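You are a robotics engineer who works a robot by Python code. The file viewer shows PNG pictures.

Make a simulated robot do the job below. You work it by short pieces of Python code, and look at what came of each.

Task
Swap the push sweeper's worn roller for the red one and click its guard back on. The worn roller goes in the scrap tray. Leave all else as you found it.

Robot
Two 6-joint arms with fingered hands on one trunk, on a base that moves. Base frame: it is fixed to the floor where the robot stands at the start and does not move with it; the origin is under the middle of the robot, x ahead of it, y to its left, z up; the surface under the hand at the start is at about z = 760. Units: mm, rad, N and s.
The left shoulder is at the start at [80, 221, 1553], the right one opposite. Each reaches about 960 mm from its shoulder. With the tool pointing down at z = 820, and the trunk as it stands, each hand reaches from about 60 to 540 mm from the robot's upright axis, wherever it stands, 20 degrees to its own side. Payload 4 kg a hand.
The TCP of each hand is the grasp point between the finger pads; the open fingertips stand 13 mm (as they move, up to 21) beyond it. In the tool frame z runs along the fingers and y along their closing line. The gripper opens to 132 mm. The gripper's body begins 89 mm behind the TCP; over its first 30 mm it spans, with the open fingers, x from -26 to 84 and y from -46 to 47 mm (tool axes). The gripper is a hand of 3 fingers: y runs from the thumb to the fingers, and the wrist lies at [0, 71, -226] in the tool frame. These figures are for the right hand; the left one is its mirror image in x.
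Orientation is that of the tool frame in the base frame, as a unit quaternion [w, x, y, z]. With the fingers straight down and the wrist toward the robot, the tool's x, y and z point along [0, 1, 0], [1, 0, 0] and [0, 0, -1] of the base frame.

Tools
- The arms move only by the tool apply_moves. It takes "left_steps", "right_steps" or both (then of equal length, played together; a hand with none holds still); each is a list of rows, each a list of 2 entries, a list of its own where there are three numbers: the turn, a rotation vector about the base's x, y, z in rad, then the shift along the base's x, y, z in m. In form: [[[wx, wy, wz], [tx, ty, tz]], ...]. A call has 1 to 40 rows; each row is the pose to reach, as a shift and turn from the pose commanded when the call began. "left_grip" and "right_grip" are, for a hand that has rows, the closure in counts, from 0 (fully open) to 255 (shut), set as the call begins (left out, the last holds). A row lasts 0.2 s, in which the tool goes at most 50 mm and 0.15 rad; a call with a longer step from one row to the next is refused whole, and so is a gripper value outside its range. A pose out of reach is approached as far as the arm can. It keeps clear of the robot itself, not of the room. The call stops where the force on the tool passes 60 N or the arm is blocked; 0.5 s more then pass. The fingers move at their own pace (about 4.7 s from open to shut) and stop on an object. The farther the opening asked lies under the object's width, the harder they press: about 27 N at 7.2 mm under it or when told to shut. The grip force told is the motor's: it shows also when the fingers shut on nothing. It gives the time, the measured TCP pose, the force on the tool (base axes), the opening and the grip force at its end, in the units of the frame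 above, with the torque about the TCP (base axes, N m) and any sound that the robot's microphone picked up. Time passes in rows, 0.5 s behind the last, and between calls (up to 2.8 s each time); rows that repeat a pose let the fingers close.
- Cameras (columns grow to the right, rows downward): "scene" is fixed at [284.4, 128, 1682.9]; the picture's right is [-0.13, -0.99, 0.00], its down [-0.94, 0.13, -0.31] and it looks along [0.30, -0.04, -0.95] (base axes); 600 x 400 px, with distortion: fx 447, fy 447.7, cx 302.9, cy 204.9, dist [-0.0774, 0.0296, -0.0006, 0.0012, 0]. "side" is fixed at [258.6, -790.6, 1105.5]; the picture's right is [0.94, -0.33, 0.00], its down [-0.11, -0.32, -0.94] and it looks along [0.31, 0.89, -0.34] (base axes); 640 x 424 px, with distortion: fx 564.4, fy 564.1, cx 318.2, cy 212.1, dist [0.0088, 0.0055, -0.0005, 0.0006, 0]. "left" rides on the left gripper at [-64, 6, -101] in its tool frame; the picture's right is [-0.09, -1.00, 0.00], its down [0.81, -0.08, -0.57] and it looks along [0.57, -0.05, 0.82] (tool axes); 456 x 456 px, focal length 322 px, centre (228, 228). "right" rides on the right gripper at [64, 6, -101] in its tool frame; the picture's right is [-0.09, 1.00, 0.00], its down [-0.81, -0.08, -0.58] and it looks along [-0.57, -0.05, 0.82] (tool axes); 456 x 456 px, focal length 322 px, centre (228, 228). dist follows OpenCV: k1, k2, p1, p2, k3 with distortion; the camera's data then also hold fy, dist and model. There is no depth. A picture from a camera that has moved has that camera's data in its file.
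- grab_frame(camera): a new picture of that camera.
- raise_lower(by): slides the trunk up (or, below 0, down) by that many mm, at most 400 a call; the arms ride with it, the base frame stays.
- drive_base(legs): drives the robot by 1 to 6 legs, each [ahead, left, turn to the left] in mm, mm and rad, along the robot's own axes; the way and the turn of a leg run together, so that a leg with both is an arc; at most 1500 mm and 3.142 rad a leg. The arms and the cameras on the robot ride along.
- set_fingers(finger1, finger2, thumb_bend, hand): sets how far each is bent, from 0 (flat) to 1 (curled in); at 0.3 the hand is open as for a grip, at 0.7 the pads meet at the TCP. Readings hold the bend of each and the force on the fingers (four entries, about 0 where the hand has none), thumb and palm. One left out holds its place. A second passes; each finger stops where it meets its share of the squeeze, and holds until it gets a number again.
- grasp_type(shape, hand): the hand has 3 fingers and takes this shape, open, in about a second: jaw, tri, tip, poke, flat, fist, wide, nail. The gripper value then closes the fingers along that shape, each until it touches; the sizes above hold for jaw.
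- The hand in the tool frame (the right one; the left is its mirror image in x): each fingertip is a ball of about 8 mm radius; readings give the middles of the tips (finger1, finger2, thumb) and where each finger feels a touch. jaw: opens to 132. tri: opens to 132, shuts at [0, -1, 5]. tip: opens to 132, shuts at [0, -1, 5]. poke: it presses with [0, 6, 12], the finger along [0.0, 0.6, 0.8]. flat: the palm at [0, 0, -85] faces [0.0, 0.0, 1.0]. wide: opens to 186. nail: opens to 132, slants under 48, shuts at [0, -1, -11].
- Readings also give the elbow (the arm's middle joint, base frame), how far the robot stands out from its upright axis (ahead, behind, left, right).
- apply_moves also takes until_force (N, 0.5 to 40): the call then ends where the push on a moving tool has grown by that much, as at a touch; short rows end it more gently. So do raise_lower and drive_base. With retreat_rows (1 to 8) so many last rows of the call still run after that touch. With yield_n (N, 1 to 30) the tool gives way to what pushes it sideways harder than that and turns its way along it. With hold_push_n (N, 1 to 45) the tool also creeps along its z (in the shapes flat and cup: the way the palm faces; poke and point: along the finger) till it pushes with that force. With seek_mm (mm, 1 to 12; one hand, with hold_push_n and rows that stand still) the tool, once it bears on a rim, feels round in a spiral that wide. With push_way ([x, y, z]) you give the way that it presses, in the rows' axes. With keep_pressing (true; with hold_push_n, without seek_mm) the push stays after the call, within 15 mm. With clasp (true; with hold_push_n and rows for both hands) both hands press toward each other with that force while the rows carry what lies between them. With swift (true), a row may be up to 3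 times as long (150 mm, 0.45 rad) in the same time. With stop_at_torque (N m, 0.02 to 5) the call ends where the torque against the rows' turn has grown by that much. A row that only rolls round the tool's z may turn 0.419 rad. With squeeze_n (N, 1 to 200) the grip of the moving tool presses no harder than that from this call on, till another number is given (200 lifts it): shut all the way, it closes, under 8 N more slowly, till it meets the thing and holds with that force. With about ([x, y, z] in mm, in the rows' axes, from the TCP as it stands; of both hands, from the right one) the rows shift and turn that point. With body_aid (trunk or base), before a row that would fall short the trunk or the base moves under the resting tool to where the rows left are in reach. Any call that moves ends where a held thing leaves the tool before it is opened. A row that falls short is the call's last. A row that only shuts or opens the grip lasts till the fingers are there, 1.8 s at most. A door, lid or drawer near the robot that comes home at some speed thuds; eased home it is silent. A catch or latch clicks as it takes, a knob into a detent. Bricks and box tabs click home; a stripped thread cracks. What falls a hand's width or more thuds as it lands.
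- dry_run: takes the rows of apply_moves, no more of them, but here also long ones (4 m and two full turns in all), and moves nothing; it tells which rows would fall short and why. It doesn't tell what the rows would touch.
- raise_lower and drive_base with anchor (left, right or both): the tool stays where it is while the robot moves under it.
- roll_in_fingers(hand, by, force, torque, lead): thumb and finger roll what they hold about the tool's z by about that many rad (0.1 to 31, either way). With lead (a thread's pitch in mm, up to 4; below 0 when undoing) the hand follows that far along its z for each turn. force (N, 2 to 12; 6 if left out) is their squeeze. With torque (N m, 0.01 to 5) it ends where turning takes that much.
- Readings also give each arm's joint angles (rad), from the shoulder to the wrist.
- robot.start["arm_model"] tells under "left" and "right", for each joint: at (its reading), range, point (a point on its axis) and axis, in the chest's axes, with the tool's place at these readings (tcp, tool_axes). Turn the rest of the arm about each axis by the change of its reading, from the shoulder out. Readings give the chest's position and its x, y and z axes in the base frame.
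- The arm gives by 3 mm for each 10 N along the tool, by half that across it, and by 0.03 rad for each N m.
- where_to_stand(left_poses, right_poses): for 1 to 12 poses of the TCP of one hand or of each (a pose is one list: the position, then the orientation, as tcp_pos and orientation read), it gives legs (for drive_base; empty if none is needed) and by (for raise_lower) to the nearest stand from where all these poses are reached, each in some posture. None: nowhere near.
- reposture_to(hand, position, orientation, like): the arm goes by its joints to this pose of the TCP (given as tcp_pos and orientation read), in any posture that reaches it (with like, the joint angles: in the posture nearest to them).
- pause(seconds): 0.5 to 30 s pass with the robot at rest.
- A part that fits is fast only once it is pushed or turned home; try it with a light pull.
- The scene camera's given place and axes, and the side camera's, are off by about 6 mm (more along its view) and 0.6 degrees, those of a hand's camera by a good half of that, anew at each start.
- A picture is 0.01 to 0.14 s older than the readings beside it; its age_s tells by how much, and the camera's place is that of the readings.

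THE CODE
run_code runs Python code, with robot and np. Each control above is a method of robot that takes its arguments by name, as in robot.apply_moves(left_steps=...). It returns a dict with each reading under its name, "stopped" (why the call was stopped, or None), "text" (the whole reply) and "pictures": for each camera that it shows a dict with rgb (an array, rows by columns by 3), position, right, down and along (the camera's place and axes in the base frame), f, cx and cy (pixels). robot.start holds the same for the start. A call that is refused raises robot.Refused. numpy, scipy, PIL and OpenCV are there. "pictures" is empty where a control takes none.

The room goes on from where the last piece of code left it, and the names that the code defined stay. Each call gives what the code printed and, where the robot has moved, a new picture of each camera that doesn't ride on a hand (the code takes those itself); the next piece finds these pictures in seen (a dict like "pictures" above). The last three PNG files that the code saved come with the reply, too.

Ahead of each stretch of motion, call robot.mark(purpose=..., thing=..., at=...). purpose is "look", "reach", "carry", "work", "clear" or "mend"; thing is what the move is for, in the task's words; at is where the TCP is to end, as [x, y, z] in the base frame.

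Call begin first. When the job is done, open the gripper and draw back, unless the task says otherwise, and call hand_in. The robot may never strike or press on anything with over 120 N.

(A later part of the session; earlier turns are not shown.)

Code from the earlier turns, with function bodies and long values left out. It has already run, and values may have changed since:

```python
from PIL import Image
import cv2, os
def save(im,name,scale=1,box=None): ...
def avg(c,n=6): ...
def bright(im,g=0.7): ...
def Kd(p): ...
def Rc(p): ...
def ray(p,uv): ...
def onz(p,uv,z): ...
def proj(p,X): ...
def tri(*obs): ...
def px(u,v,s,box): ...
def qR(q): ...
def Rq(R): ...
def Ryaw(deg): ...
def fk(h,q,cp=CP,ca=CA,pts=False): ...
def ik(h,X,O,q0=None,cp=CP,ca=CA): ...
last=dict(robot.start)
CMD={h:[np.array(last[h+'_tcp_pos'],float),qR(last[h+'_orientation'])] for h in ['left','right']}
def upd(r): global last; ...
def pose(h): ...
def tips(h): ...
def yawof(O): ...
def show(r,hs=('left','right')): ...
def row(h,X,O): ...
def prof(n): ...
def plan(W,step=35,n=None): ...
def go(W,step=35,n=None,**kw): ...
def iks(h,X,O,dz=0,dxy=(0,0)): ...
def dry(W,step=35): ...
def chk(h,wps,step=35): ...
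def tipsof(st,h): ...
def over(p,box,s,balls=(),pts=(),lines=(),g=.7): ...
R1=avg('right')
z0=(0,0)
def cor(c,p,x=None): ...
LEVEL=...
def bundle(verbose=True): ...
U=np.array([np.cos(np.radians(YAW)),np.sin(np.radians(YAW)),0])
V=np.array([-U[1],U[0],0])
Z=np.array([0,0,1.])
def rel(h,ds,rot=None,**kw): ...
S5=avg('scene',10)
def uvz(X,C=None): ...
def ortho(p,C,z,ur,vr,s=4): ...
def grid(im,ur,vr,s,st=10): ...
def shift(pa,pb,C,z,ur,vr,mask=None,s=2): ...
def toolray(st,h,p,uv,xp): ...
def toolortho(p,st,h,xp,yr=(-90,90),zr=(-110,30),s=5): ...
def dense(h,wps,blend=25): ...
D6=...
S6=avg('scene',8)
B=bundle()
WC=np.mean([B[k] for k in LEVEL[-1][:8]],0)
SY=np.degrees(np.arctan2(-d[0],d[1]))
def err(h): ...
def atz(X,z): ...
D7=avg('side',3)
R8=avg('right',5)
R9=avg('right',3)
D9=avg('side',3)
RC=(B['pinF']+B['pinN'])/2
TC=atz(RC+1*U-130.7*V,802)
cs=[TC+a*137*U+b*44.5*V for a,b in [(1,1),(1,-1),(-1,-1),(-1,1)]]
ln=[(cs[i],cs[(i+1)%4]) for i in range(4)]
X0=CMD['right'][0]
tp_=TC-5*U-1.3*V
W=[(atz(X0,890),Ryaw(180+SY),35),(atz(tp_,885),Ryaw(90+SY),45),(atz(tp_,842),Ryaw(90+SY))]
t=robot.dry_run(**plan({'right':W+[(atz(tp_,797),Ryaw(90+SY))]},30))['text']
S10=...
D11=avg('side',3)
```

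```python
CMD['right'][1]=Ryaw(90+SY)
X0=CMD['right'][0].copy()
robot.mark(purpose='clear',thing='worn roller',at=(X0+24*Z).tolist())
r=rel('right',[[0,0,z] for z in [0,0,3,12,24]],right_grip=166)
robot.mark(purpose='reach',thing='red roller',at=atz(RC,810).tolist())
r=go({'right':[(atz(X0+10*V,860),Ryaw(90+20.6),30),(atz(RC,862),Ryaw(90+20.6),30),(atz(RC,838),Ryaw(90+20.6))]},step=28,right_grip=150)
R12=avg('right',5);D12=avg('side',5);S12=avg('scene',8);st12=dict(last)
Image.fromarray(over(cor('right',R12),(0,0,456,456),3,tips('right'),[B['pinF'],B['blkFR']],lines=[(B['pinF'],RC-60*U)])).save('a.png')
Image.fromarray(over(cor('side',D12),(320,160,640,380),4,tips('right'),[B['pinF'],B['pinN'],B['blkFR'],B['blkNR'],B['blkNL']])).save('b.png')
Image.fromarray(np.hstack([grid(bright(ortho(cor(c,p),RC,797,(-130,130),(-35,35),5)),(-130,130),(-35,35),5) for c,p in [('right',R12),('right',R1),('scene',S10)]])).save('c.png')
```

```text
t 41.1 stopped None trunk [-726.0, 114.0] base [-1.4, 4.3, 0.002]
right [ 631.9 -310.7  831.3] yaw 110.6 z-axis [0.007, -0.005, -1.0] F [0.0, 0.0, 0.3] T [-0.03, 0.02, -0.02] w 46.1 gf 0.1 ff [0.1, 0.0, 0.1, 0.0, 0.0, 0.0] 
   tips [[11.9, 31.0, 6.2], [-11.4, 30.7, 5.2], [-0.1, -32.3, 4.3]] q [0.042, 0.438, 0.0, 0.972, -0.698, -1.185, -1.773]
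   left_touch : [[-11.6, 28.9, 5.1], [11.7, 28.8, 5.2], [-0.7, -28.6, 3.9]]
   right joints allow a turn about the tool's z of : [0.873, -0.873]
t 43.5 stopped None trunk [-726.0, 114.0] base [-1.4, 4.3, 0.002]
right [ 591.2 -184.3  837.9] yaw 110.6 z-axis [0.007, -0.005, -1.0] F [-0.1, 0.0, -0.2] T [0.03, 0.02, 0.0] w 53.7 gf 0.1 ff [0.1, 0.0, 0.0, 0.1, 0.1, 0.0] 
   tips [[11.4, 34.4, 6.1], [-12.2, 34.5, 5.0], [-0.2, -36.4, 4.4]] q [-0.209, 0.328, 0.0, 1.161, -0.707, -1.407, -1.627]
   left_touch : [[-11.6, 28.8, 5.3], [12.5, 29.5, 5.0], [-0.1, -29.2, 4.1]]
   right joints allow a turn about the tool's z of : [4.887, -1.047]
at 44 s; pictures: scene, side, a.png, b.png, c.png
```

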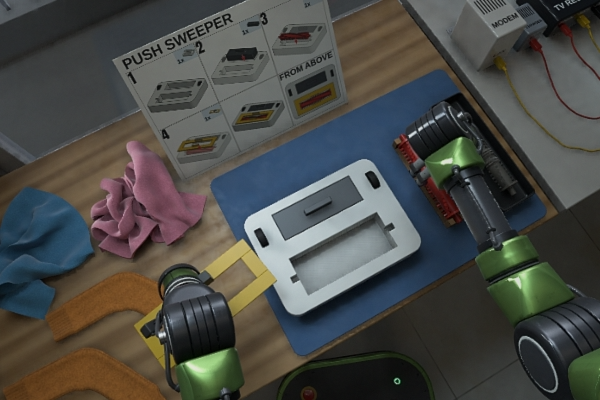

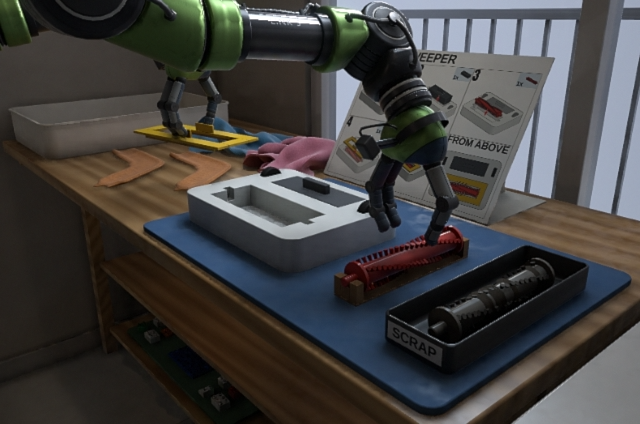

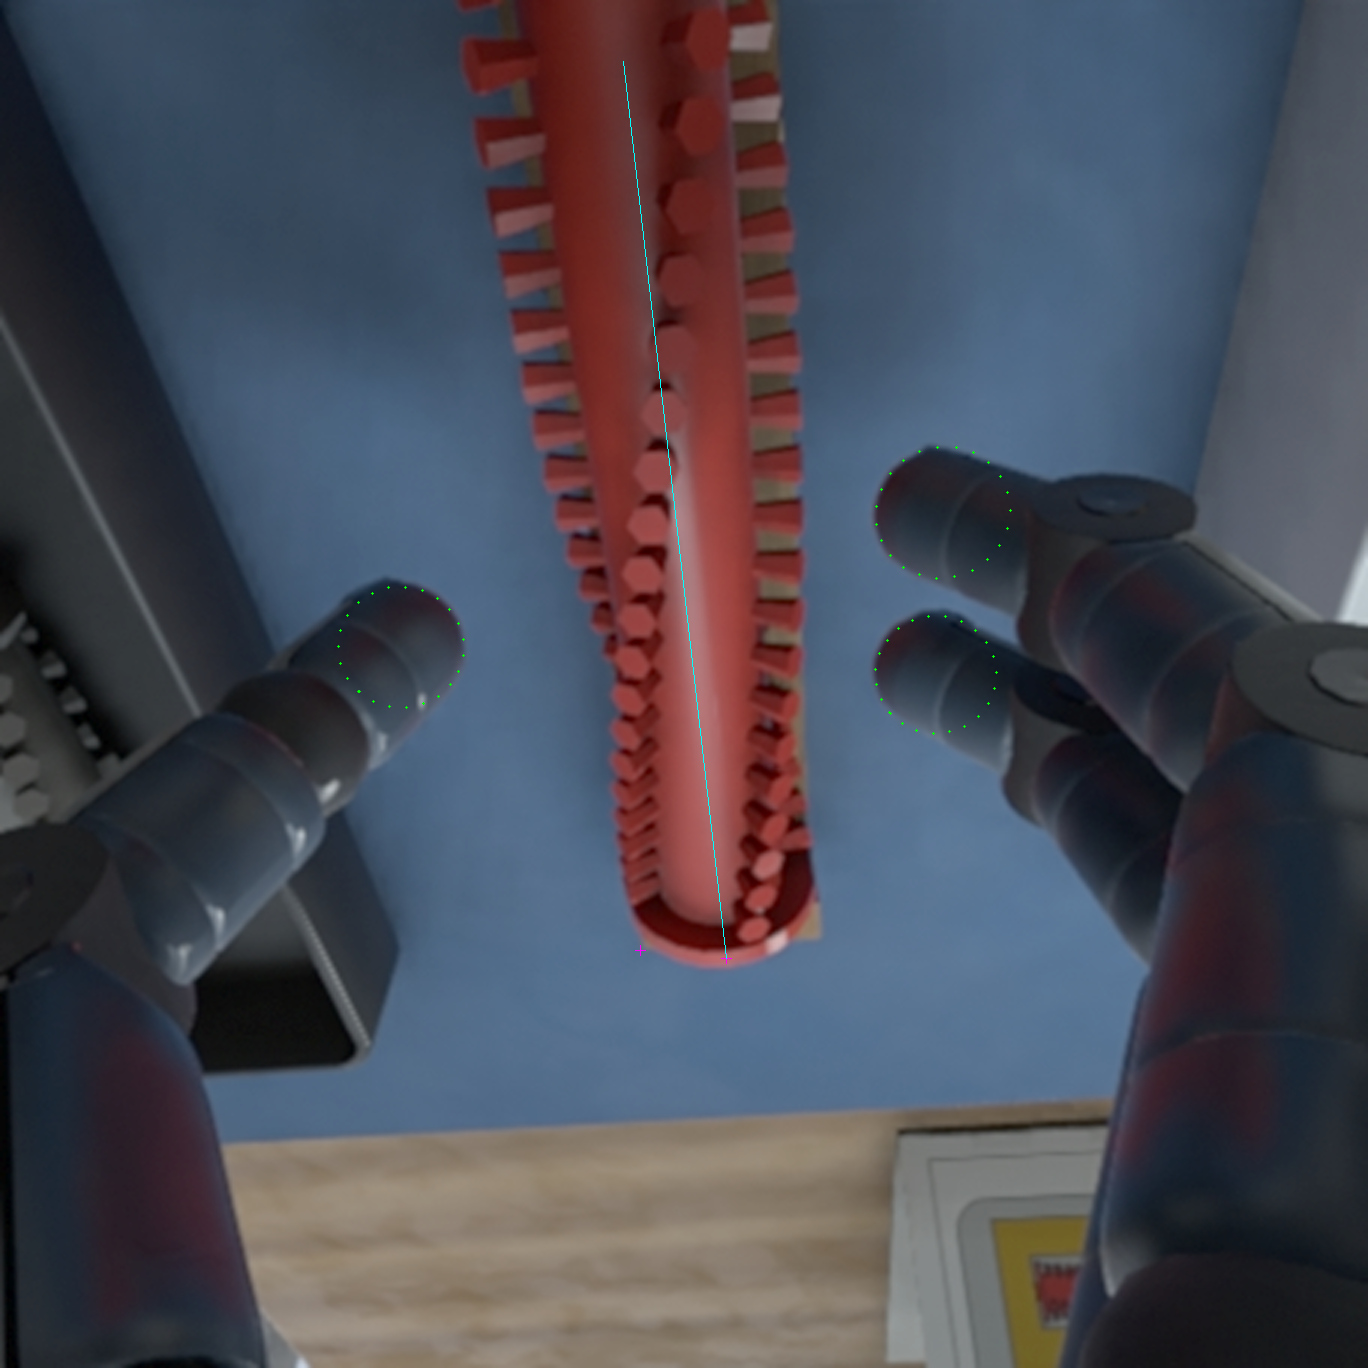

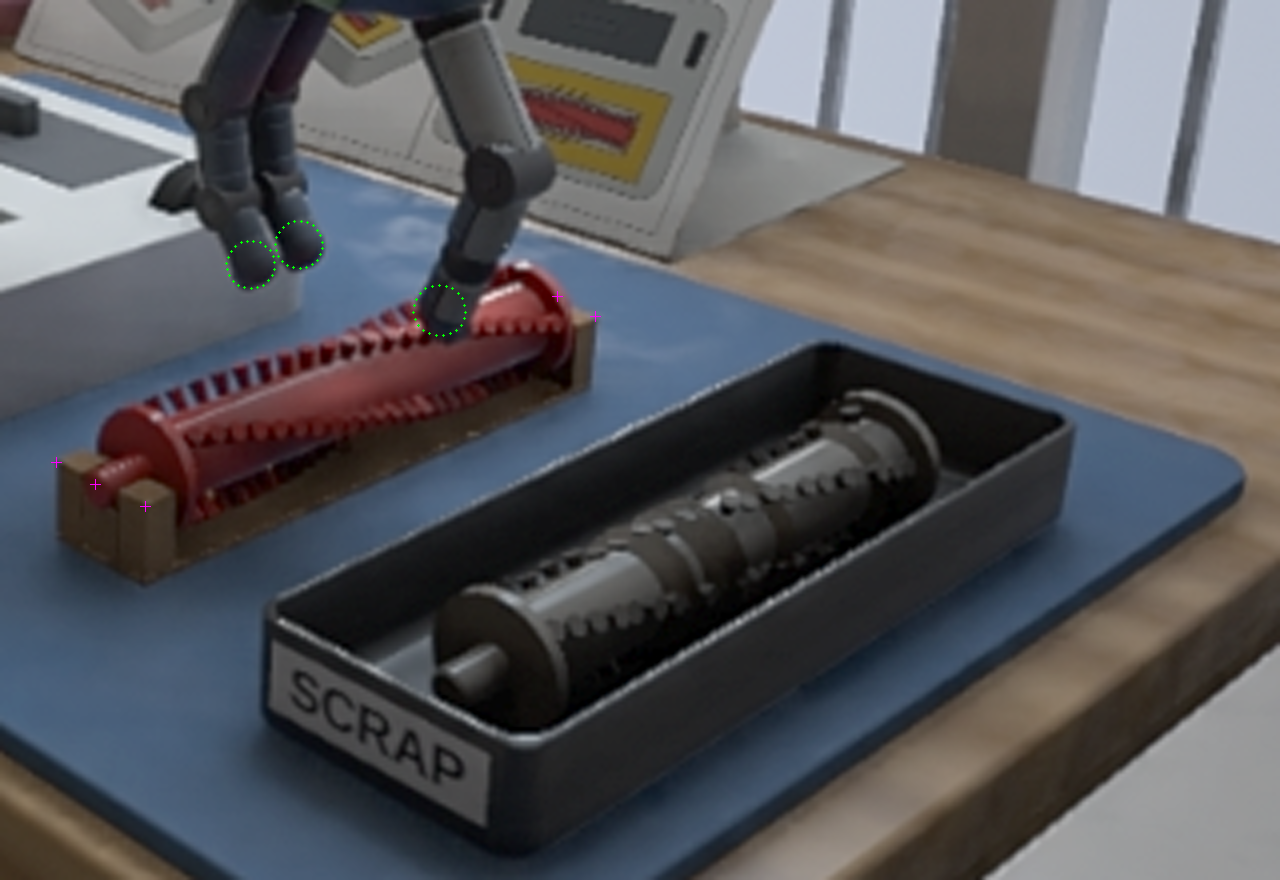

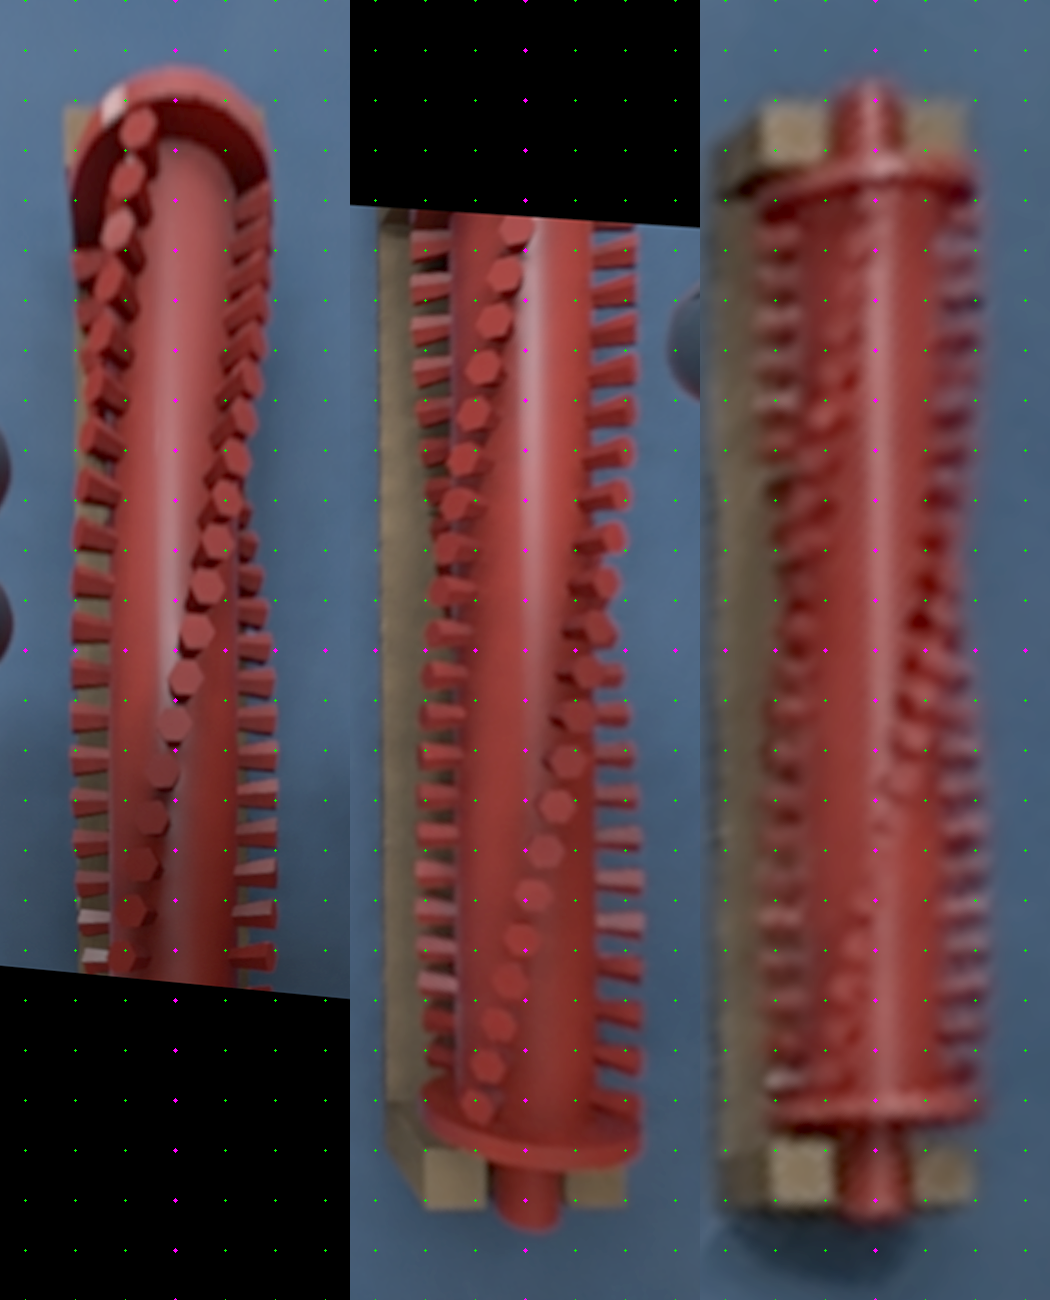

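```python
r=go({'right':[(atz(RC-.3*V,810.7),Ryaw(90+20.7))]},step=9,right_grip=160)
r=rel('right',[[0,0,0]]*3,right_grip=215,squeeze_n=15)
R13=avg('right',5);D13=avg('side',5);st13=dict(last)
Image.fromarray(np.hstack([over(cor('right',R9),(100,100,340,400),3),over(cor('right',R13),(100,100,340,400),3)])).save('a.png')
Image.fromarray(over(cor('side',D13),(320,160,640,380),4)).save('b.png')
```

```text
t 45.0 stopped None trunk [-726.0, 114.0] base [-1.4, 4.3, 0.002]
right [ 590.3 -186.4  810.9] yaw 110.6 z-axis [0.007, -0.005, -1.0] F [-0.5, 0.0, -0.2] T [-0.02, -0.02, 0.02] w 49.1 gf 0.0 ff [0.1, 0.0, 0.0, 0.0, 0.0, 0.0] 
   tips [[12.5, 32.9, 5.1], [-12.2, 32.5, 4.1], [0.2, -33.7, 4.6]] q [-0.208, 0.351, 0.0, 1.042, -0.719, -1.335, -1.566]
   left_touch : [[-11.2, 28.8, 5.1], [12.1, 29.0, 5.1], [0.1, -28.9, 3.3]]
   right joints allow a turn about the tool's z of : [1.396, -1.047]
t 46.4 stopped None trunk [-726.0, 114.0] base [-1.4, 4.3, 0.002]
right [ 590.4 -186.3  811.1] yaw 110.6 z-axis [0.007, -0.005, -1.0] F [-0.6, 0.2, -0.6] T [0.01, -0.03, 0.01] w 32.6 gf 14.8 ff [6.1, 6.2, 0.0, 0.0, 12.3, 0.1] 
   tips [[12.5, 23.6, 5.3], [-12.0, 24.3, 4.9], [-0.5, -23.7, 2.8]] q [-0.208, 0.351, 0.0, 1.044, -0.719, -1.333, -1.566]
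   left_mean force : [-0.01, 0.1, -0.31]
   left_touch : [[-10.9, 29.1, 6.0], [12.3, 29.2, 4.1], [0.8, -29.4, 3.6]]
   right_mean force : [-0.12, 0.04, 0.32]
   right_touch : [[11.6, 19.1, 7.2], [-11.9, 19.1, 7.3], [-0.1, -17.9, 5.7]]
   right joints allow a turn about the tool's z of : [1.396, -1.047]
at 46 s; pictures: scene, side, a.png, b.png
```

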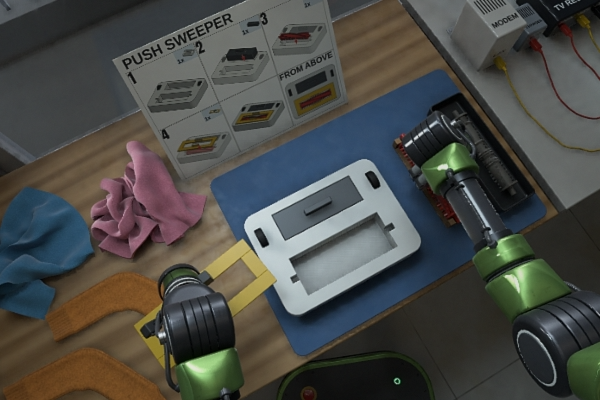

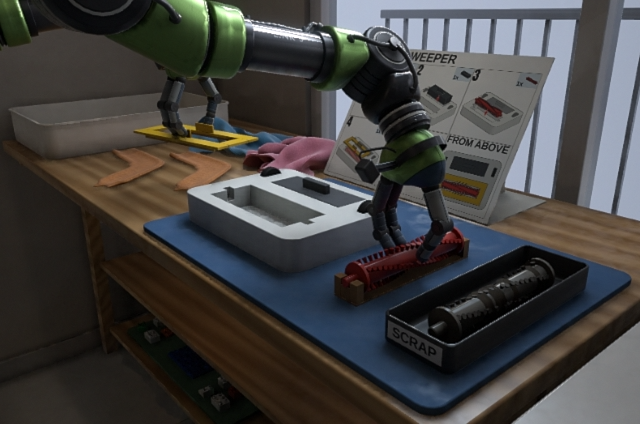

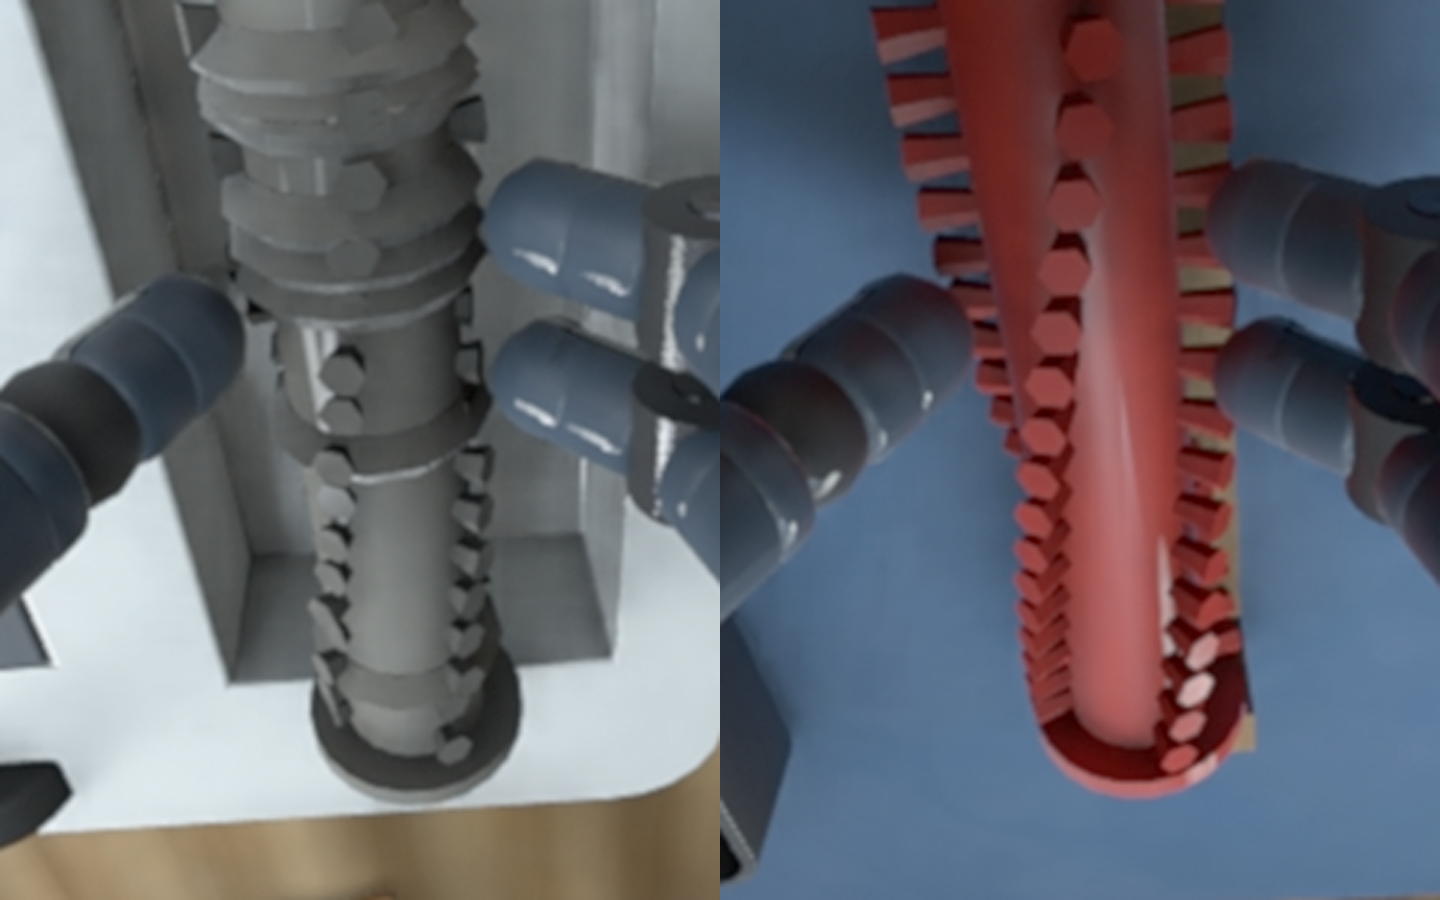

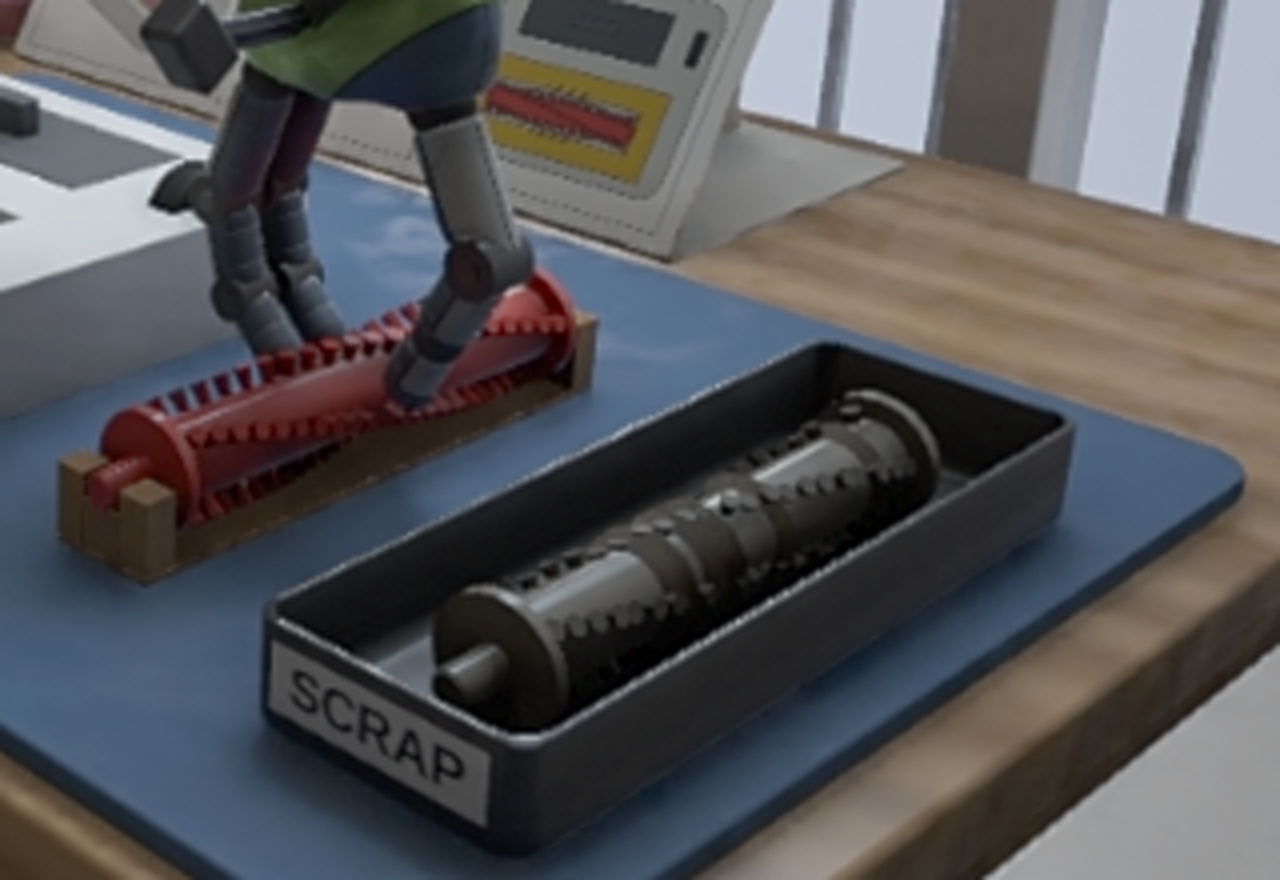

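```python
X0=CMD['right'][0].copy()
robot.mark(purpose='carry',thing='red roller',at=atz(WC,820).tolist())
W=[(atz(X0,886),Ryaw(90+20.7),32),(atz(WC,890),Ryaw(180+20.6),25),(atz(WC,857),Ryaw(180+20.6))]
t=robot.dry_run(**plan({'right':W},26))['text'];print(t)
if 'every row' in t:
    r=go({'right':W},step=26)
    R14=avg('right',5);D14=avg('side',8);S14=avg('scene',10);st14=dict(last)
    Image.fromarray(over(cor('right',R14),(0,0,456,456),3,pts=[B[k] for k in LEVEL[-1]])).save('a.png')
    Image.fromarray(over(cor('side',D14),(180,115,410,265),6)).save('b.png')
    Image.fromarray(over(cor('scene',S14),(270,190,420,310),9)).save('c.png')
```

```text
every row is in reach
right fingertips at the last pose, as now bent (base frame): [[434.0, 6.0, 852.0], [426.0, 29.0, 852.0], [475.0, 34.0, 854.0]]
t 52.0 stopped None trunk [-726.0, 114.0] base [-1.4, 4.3, 0.002]
right [452.5  27.5 857.3] yaw -159.4 z-axis [0.001, 0.004, -1.0] F [-0.3, -0.5, -0.8] T [-0.02, -0.02, 0.03] w 32.0 gf 15.3 ff [5.5, 6.3, 0.1, 0.0, 12.4, 0.0] 
   tips [[12.5, 23.6, 5.3], [-12.0, 24.3, 4.9], [-0.5, -23.7, 2.8]] q [-0.63, -0.014, 0.0, 1.653, -0.211, -0.967, -2.808]
   left_touch : [[-10.9, 29.0, 5.3], [11.7, 29.1, 6.5], [-0.2, -28.9, 3.3]]
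   right_touch : [[12.0, 17.7, 7.4], [-10.6, 18.4, 7.7], [0.1, -17.9, 6.2]]
   right joints allow a turn about the tool's z of : [1.92, 0.0]
at 52 s; pictures: scene, side, a.png, b.png, c.png
```

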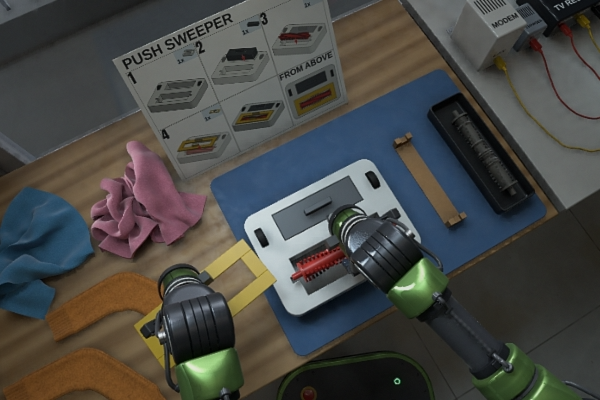

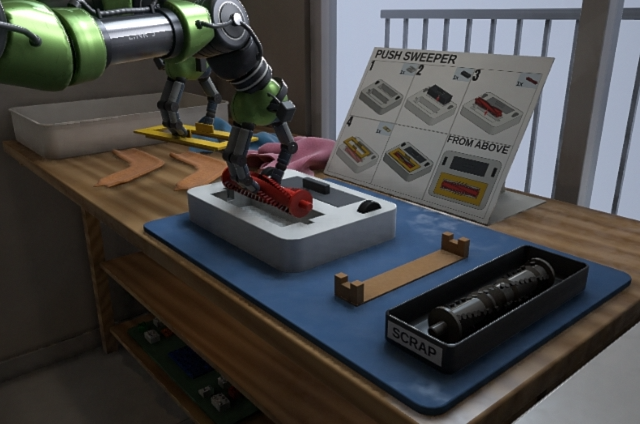

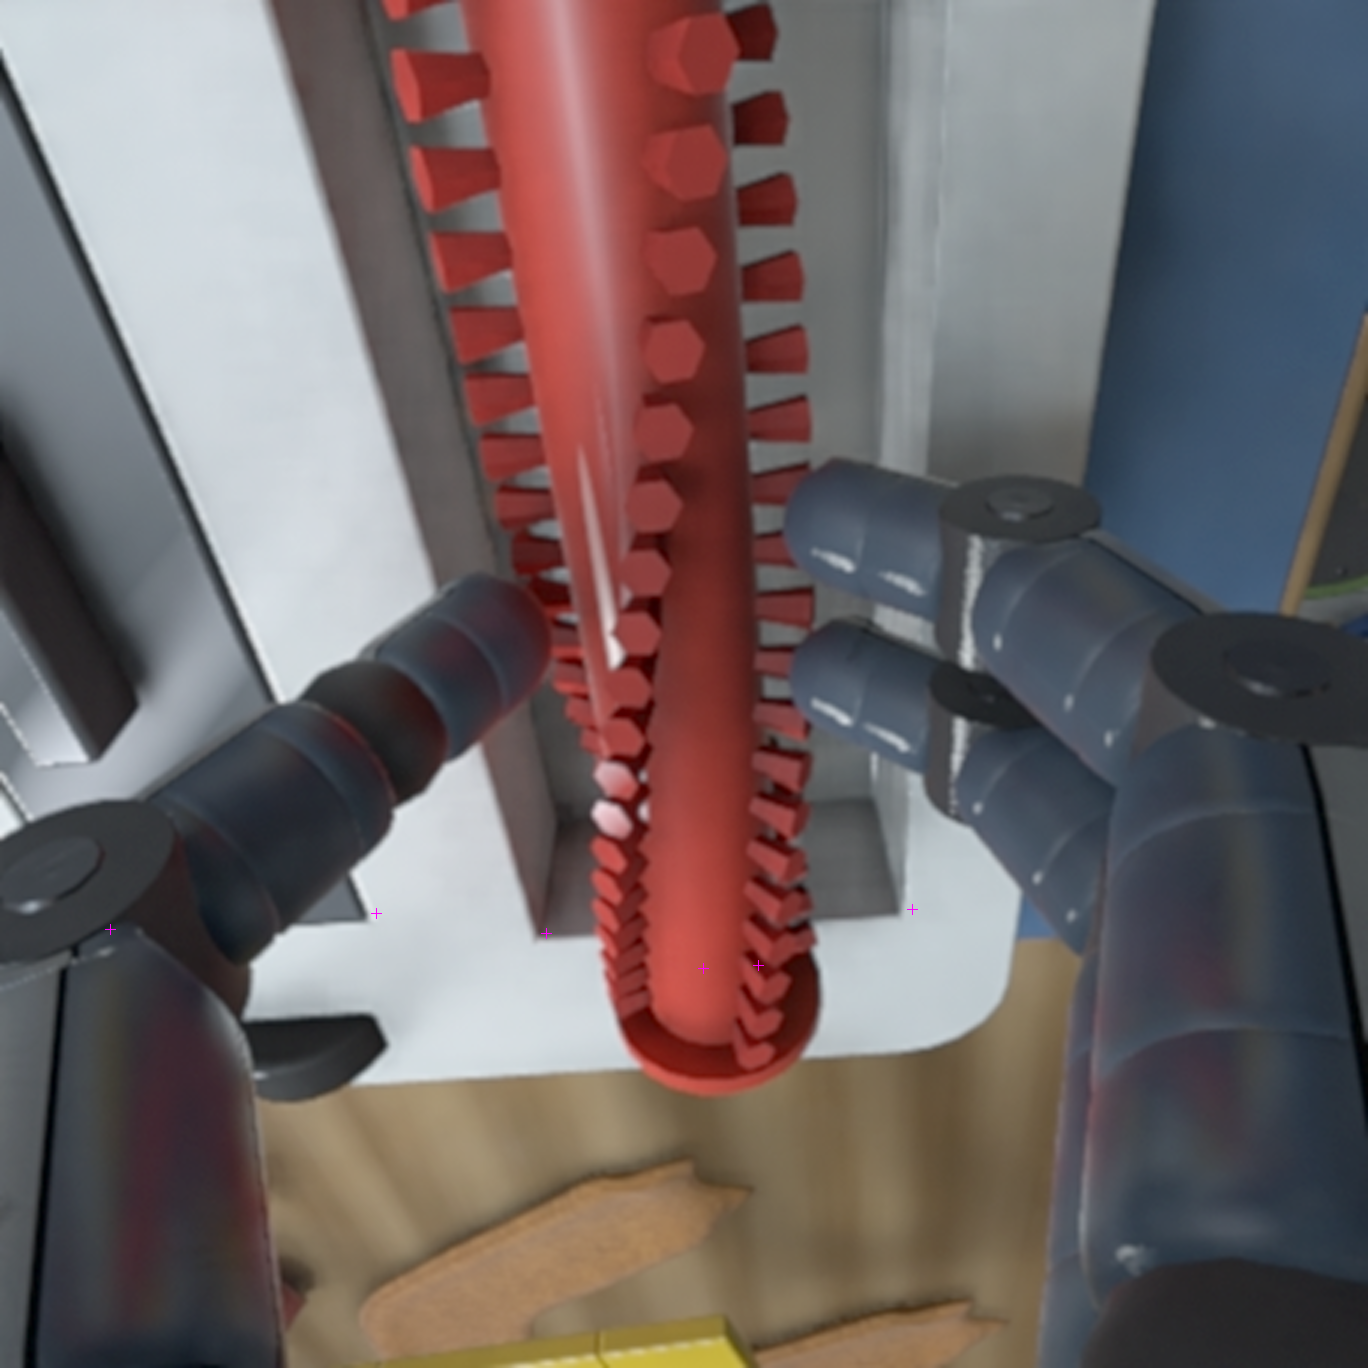

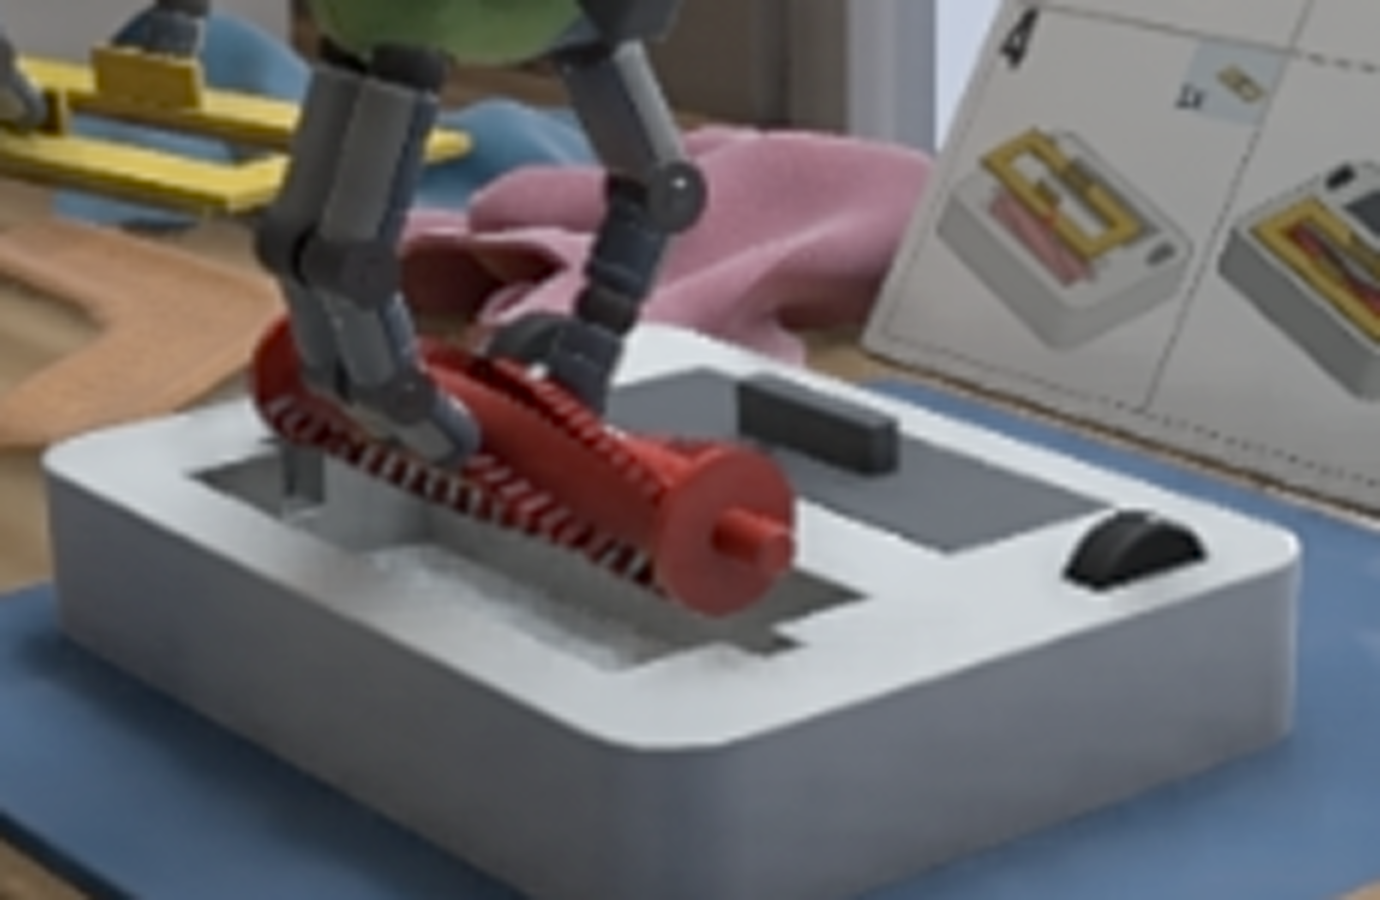

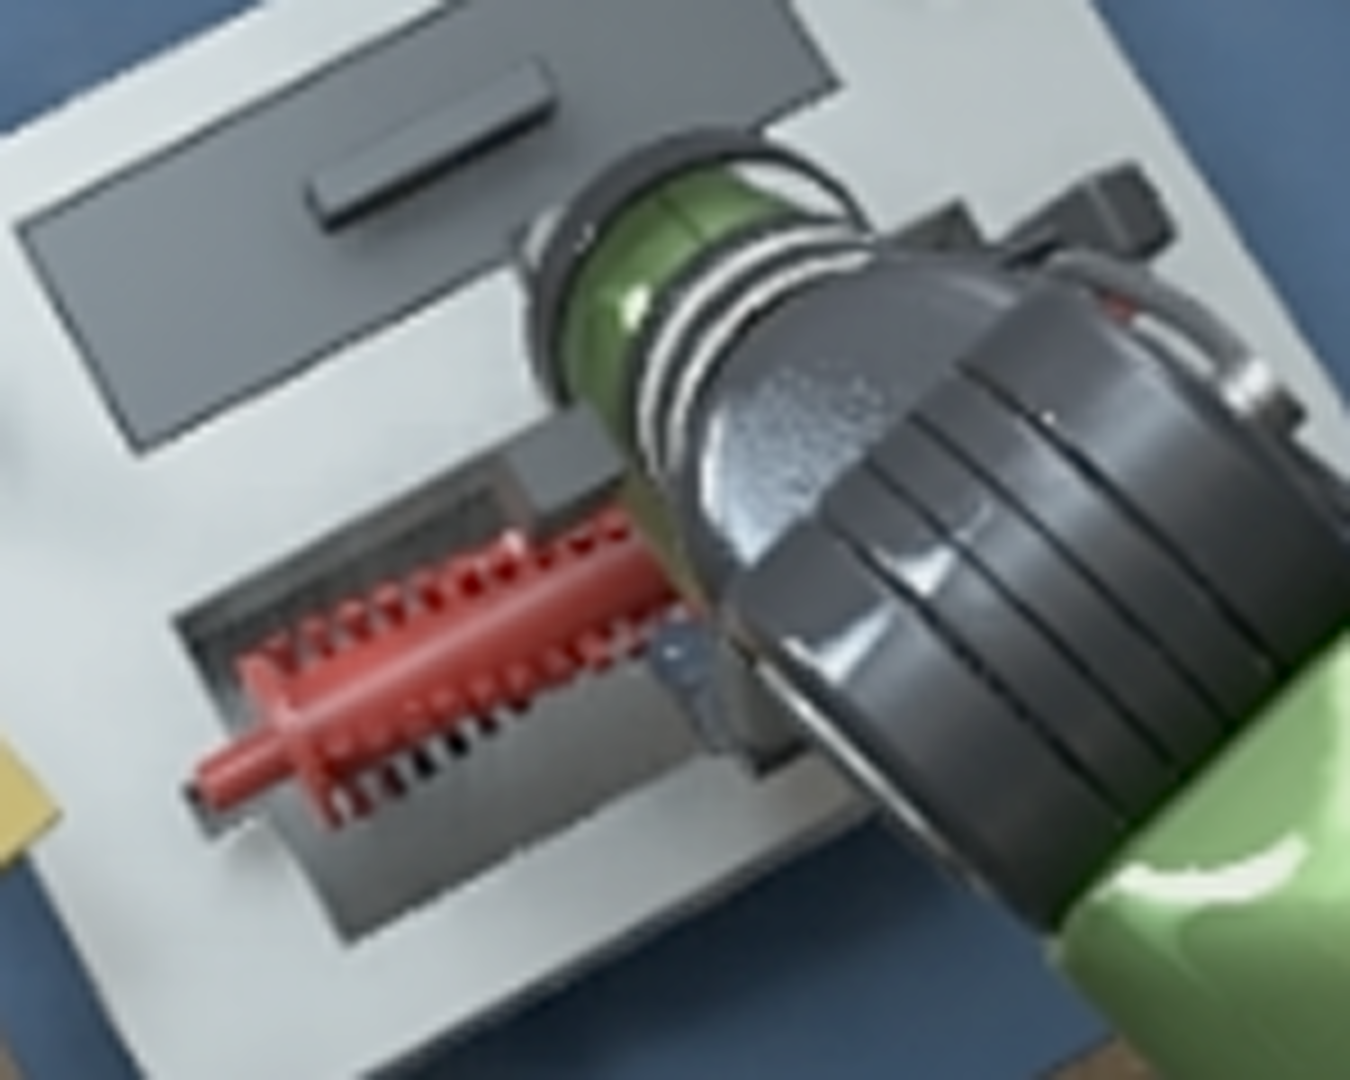

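```python
U=np.array([np.cos(np.radians(SY)),np.sin(np.radians(SY)),0]);V=np.array([-U[1],U[0],0])
print('sweeper since S5',shift(cor('scene',S5),cor('scene',S10),WC,819,(-85,175),(-165,165),lambda u,v:~((abs(u)<35)&(abs(v)<120))&~((v>125)&(u<95))))
def onv(p,uv,v):
    o,d=ray(p,uv);t=(v-(o-WC)@V)/(d@V);return uvz(o+t*d,WC)
Sc=cor('scene',S14);Dc=cor('side',D14);Rr=cor('right',R14)
print('TCP',uvz(pose('right')[0],WC))
print('side pinR',onv(Dc,px(773,547,6,(180,115)),-113),'flangeR',onv(Dc,px(730,533,6,(180,115)),-95))
print('side slotR',[onv(Dc,px(*a,6,(180,115)),-114.7) for a in [(768,656),(807,644)]])
print('scene pinL',uvz(onz(Sc,px(203,789,9,(270,190)),842.5),WC),'flangeL',uvz(onz(Sc,px(286,742,9,(270,190)),842.5),WC),'pinR',uvz(onz(Sc,px(1136,312,9,(270,190)),842.5),WC))
print('scene slotL/well',[uvz(onz(Sc,px(*a,9,(270,190)),818.8),WC) for a in [(182,790),(210,841),(170,620),(347,948)]])
print('hand well',[uvz(onz(Rr,px(*a,3,z0),818.8),WC) for a in [(535,940),(902,914),(265,0),(946,0)]])
print('hand roller',[uvz(onz(Rr,px(*a,3,z0),842.5),WC) for a in [(613,1000),(821,995),(462,0),(722,0)]])
def rollerpts(u,v,z,yaw=0,pitch=0):
    C=atz(WC+u*U+v*V,z);A=V-np.radians(yaw)*U+np.radians(pitch)*Z;A/=np.linalg.norm(A);a=np.cross(A,Z);a/=np.linalg.norm(a);b=np.cross(a,A);out=[]
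    for s,rad in [(113,5.5),(-113,5.5),(95,20),(-95,20)]:
        out+=[C+s*A+rad*(a*np.cos(t)+b*np.sin(t)) for t in np.linspace(0,6.28,int(rad*2)+6)]
    return out
def dots(p,box,s,pts,g=.7):
    im=over(p,box,s,g=g)
    for q in proj(p,np.array(pts)): cv2.circle(im,tuple(int(round(a)) for a in (q-box[:2]+.5)*s-.5),2,(0,255,0),-1)
    return im
wp=[WC+a*U+b*V for a,b in [(40,99.5),(-40,99.5),(40,-99.5),(-40,-99.5),(6.3,115),(-6.3,115),(6.3,-115),(-6.3,-115)]]
pp=rollerpts(0,0,842.5)+wp
Image.fromarray(dots(Dc,(205,160,335,235),11,pp)).save('a.png')
Image.fromarray(dots(Sc,(280,205,410,300),11,pp)).save('b.png')
```

```text
sweeper since S5 {'du': np.float64(-0.0), 'dv': np.float64(0.03), 'dyaw': 0.02, 'cc': 0.99}
TCP [  1.33   0.95 857.3 ]
side pinR [  -1.97 -113.    844.86] flangeR [ -0.63 -95.   843.38]
side slotR [array([  -5.38, -114.7 ,  818.76]), array([   6.61, -114.7 ,  818.78])]
scene pinL [  0.74 112.47 842.5 ] flangeL [  1.15  92.62 842.5 ] pinR [  -4.81 -112.8   842.5 ]
scene slotL/well [array([  6.05, 115.34, 818.8 ]), array([ -6.39, 115.2 , 818.8 ]), array([ 39.77, 100.33, 818.8 ]), array([-40.12, 100.37, 818.8 ])]
hand well [array([ 42.59, 101.89, 818.8 ]), array([-38.02, 101.29, 818.8 ]), array([ 42.93, -68.75, 818.8 ]), array([-38.22, -60.75, 818.8 ])]
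hand roller [array([ 22.45,  93.08, 842.5 ]), array([-17.94,  95.5 , 842.5 ]), array([ 15.01, -66.  , 842.5 ]), array([-10.79, -63.46, 842.5 ])]
at 52 s; pictures: a.png, b.png
```

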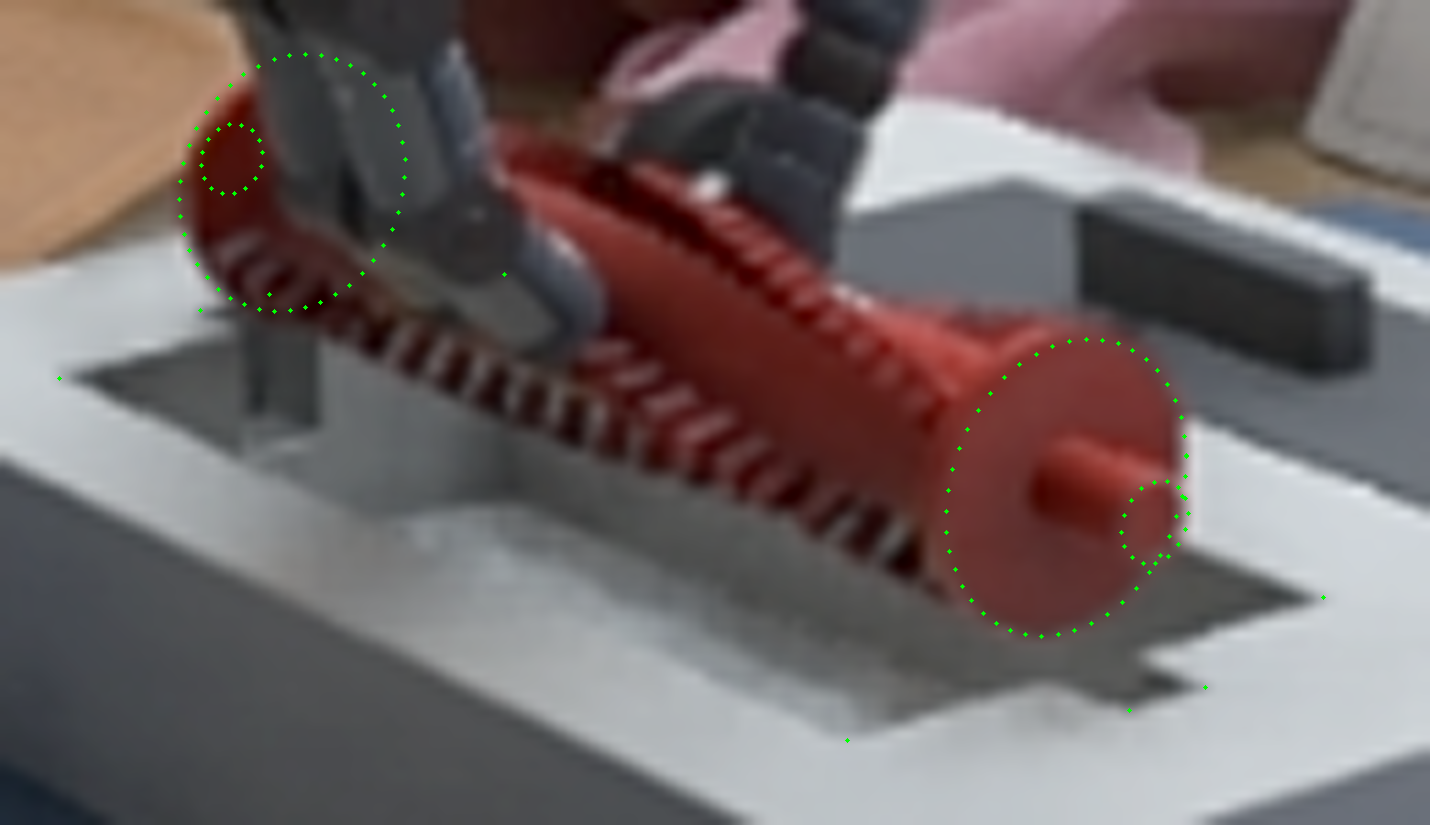

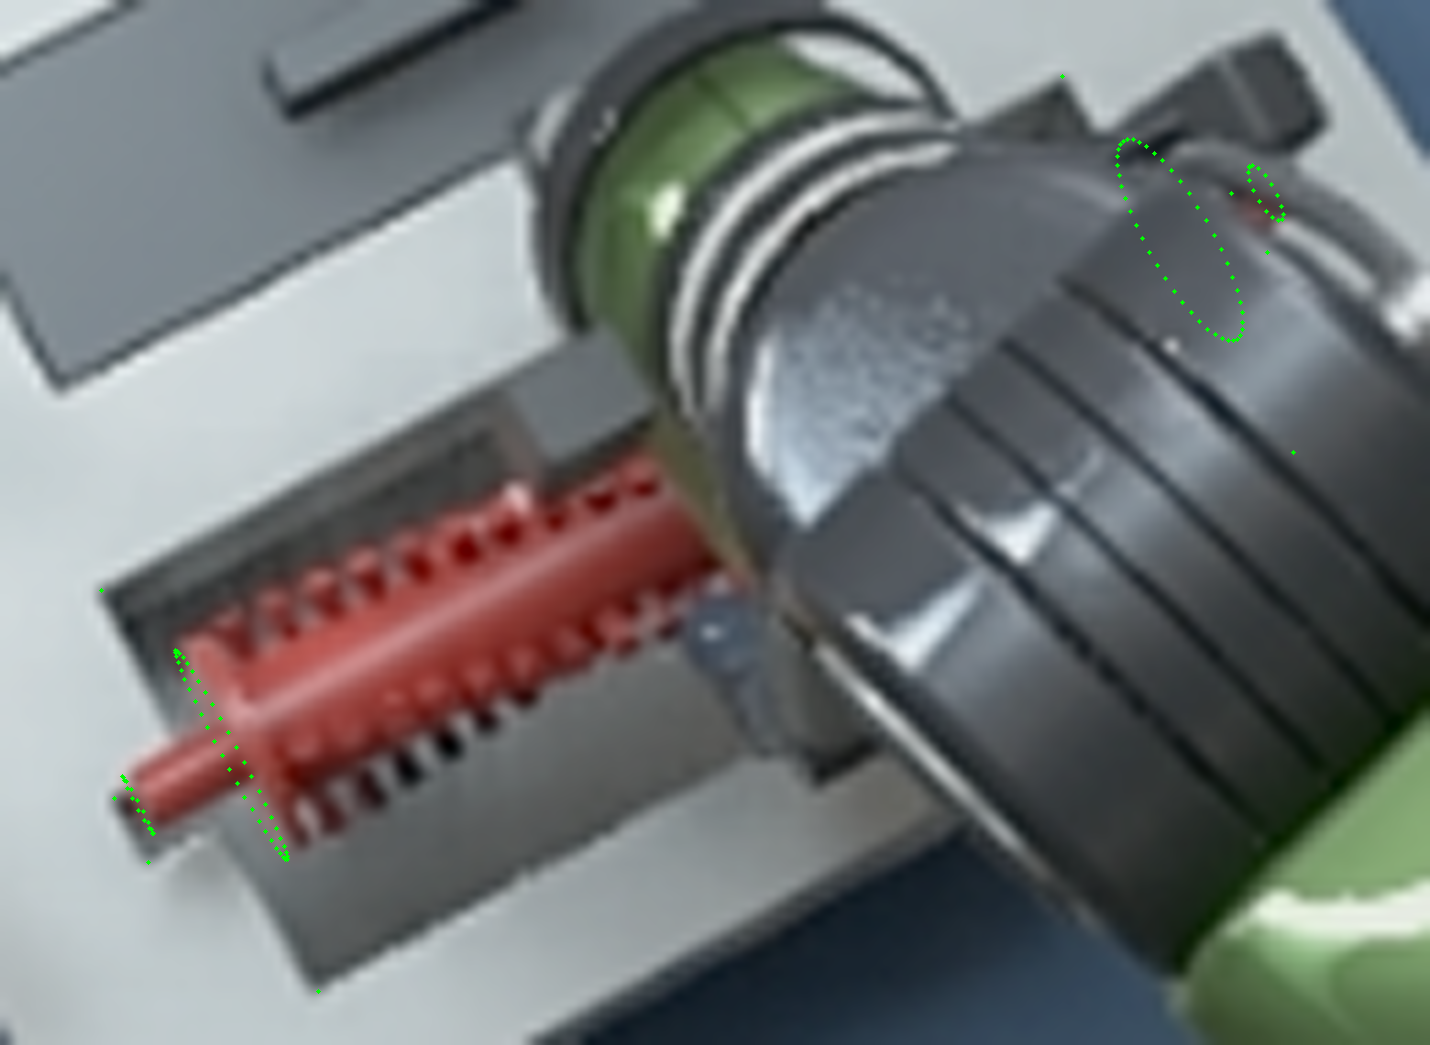

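```python
r=rel('right',[[0,0,-z] for z in [3,7,11,14,17,19.5,22,24.5,27,30,33,35.5,37.5,39.5,41]],until_force=5)
R15=avg('right',5);D15=avg('side',8);S15=avg('scene',10);st15=dict(last)
print(uvz(pose('right')[0],WC))
Image.fromarray(np.hstack([over(cor('right',R8),(100,100,340,400),3),over(cor('right',R15),(100,100,340,400),3)])).save('a.png')
Image.fromarray(np.vstack([over(D7,(205,170,335,235),9),over(D15,(205,170,335,235),9)])).save('b.png')
Image.fromarray(over(cor('scene',S15),(270,190,420,310),9)).save('c.png')
```

```text
t 55.6 stopped stopped in row 15 (right hand): the force on the tool changed by as much as was asked; the commanded pose now lies on the row's line, as far along as the tool got trunk [-726.0, 114.0] base [-1.4, 4.3, 0.002]
right [451.4  26.1 821.1] yaw -159.5 z-axis [0.001, 0.004, -1.0] F [0.4, 0.3, 0.0] T [0.04, 0.02, 0.02] w 32.0 gf 14.5 ff [5.7, 6.6, 0.1, 0.0, 12.9, 0.0] 
   tips [[12.5, 23.6, 5.3], [-12.0, 24.3, 4.9], [-0.5, -23.7, 2.8]] q [-0.627, -0.005, 0.0, 1.538, -0.225, -0.862, -2.782]
   left_touch : [[-11.7, 28.5, 5.0], [11.8, 29.1, 5.1], [-0.5, -29.1, 3.7]]
   right_touch : [[11.7, 17.7, 7.0], [-11.8, 18.0, 6.9], [-0.1, -18.4, 6.5]]
   right joints allow a turn about the tool's z of : [2.269, 0.0]
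   stopped in row 15 (right hand) : the force on the tool changed by as much as was asked; the commanded pose now lies on the row's line, as far along as the tool got
[ -0.19   0.03 821.1 ]
at 56 s; pictures: scene, side, a.png, b.png, c.png
```

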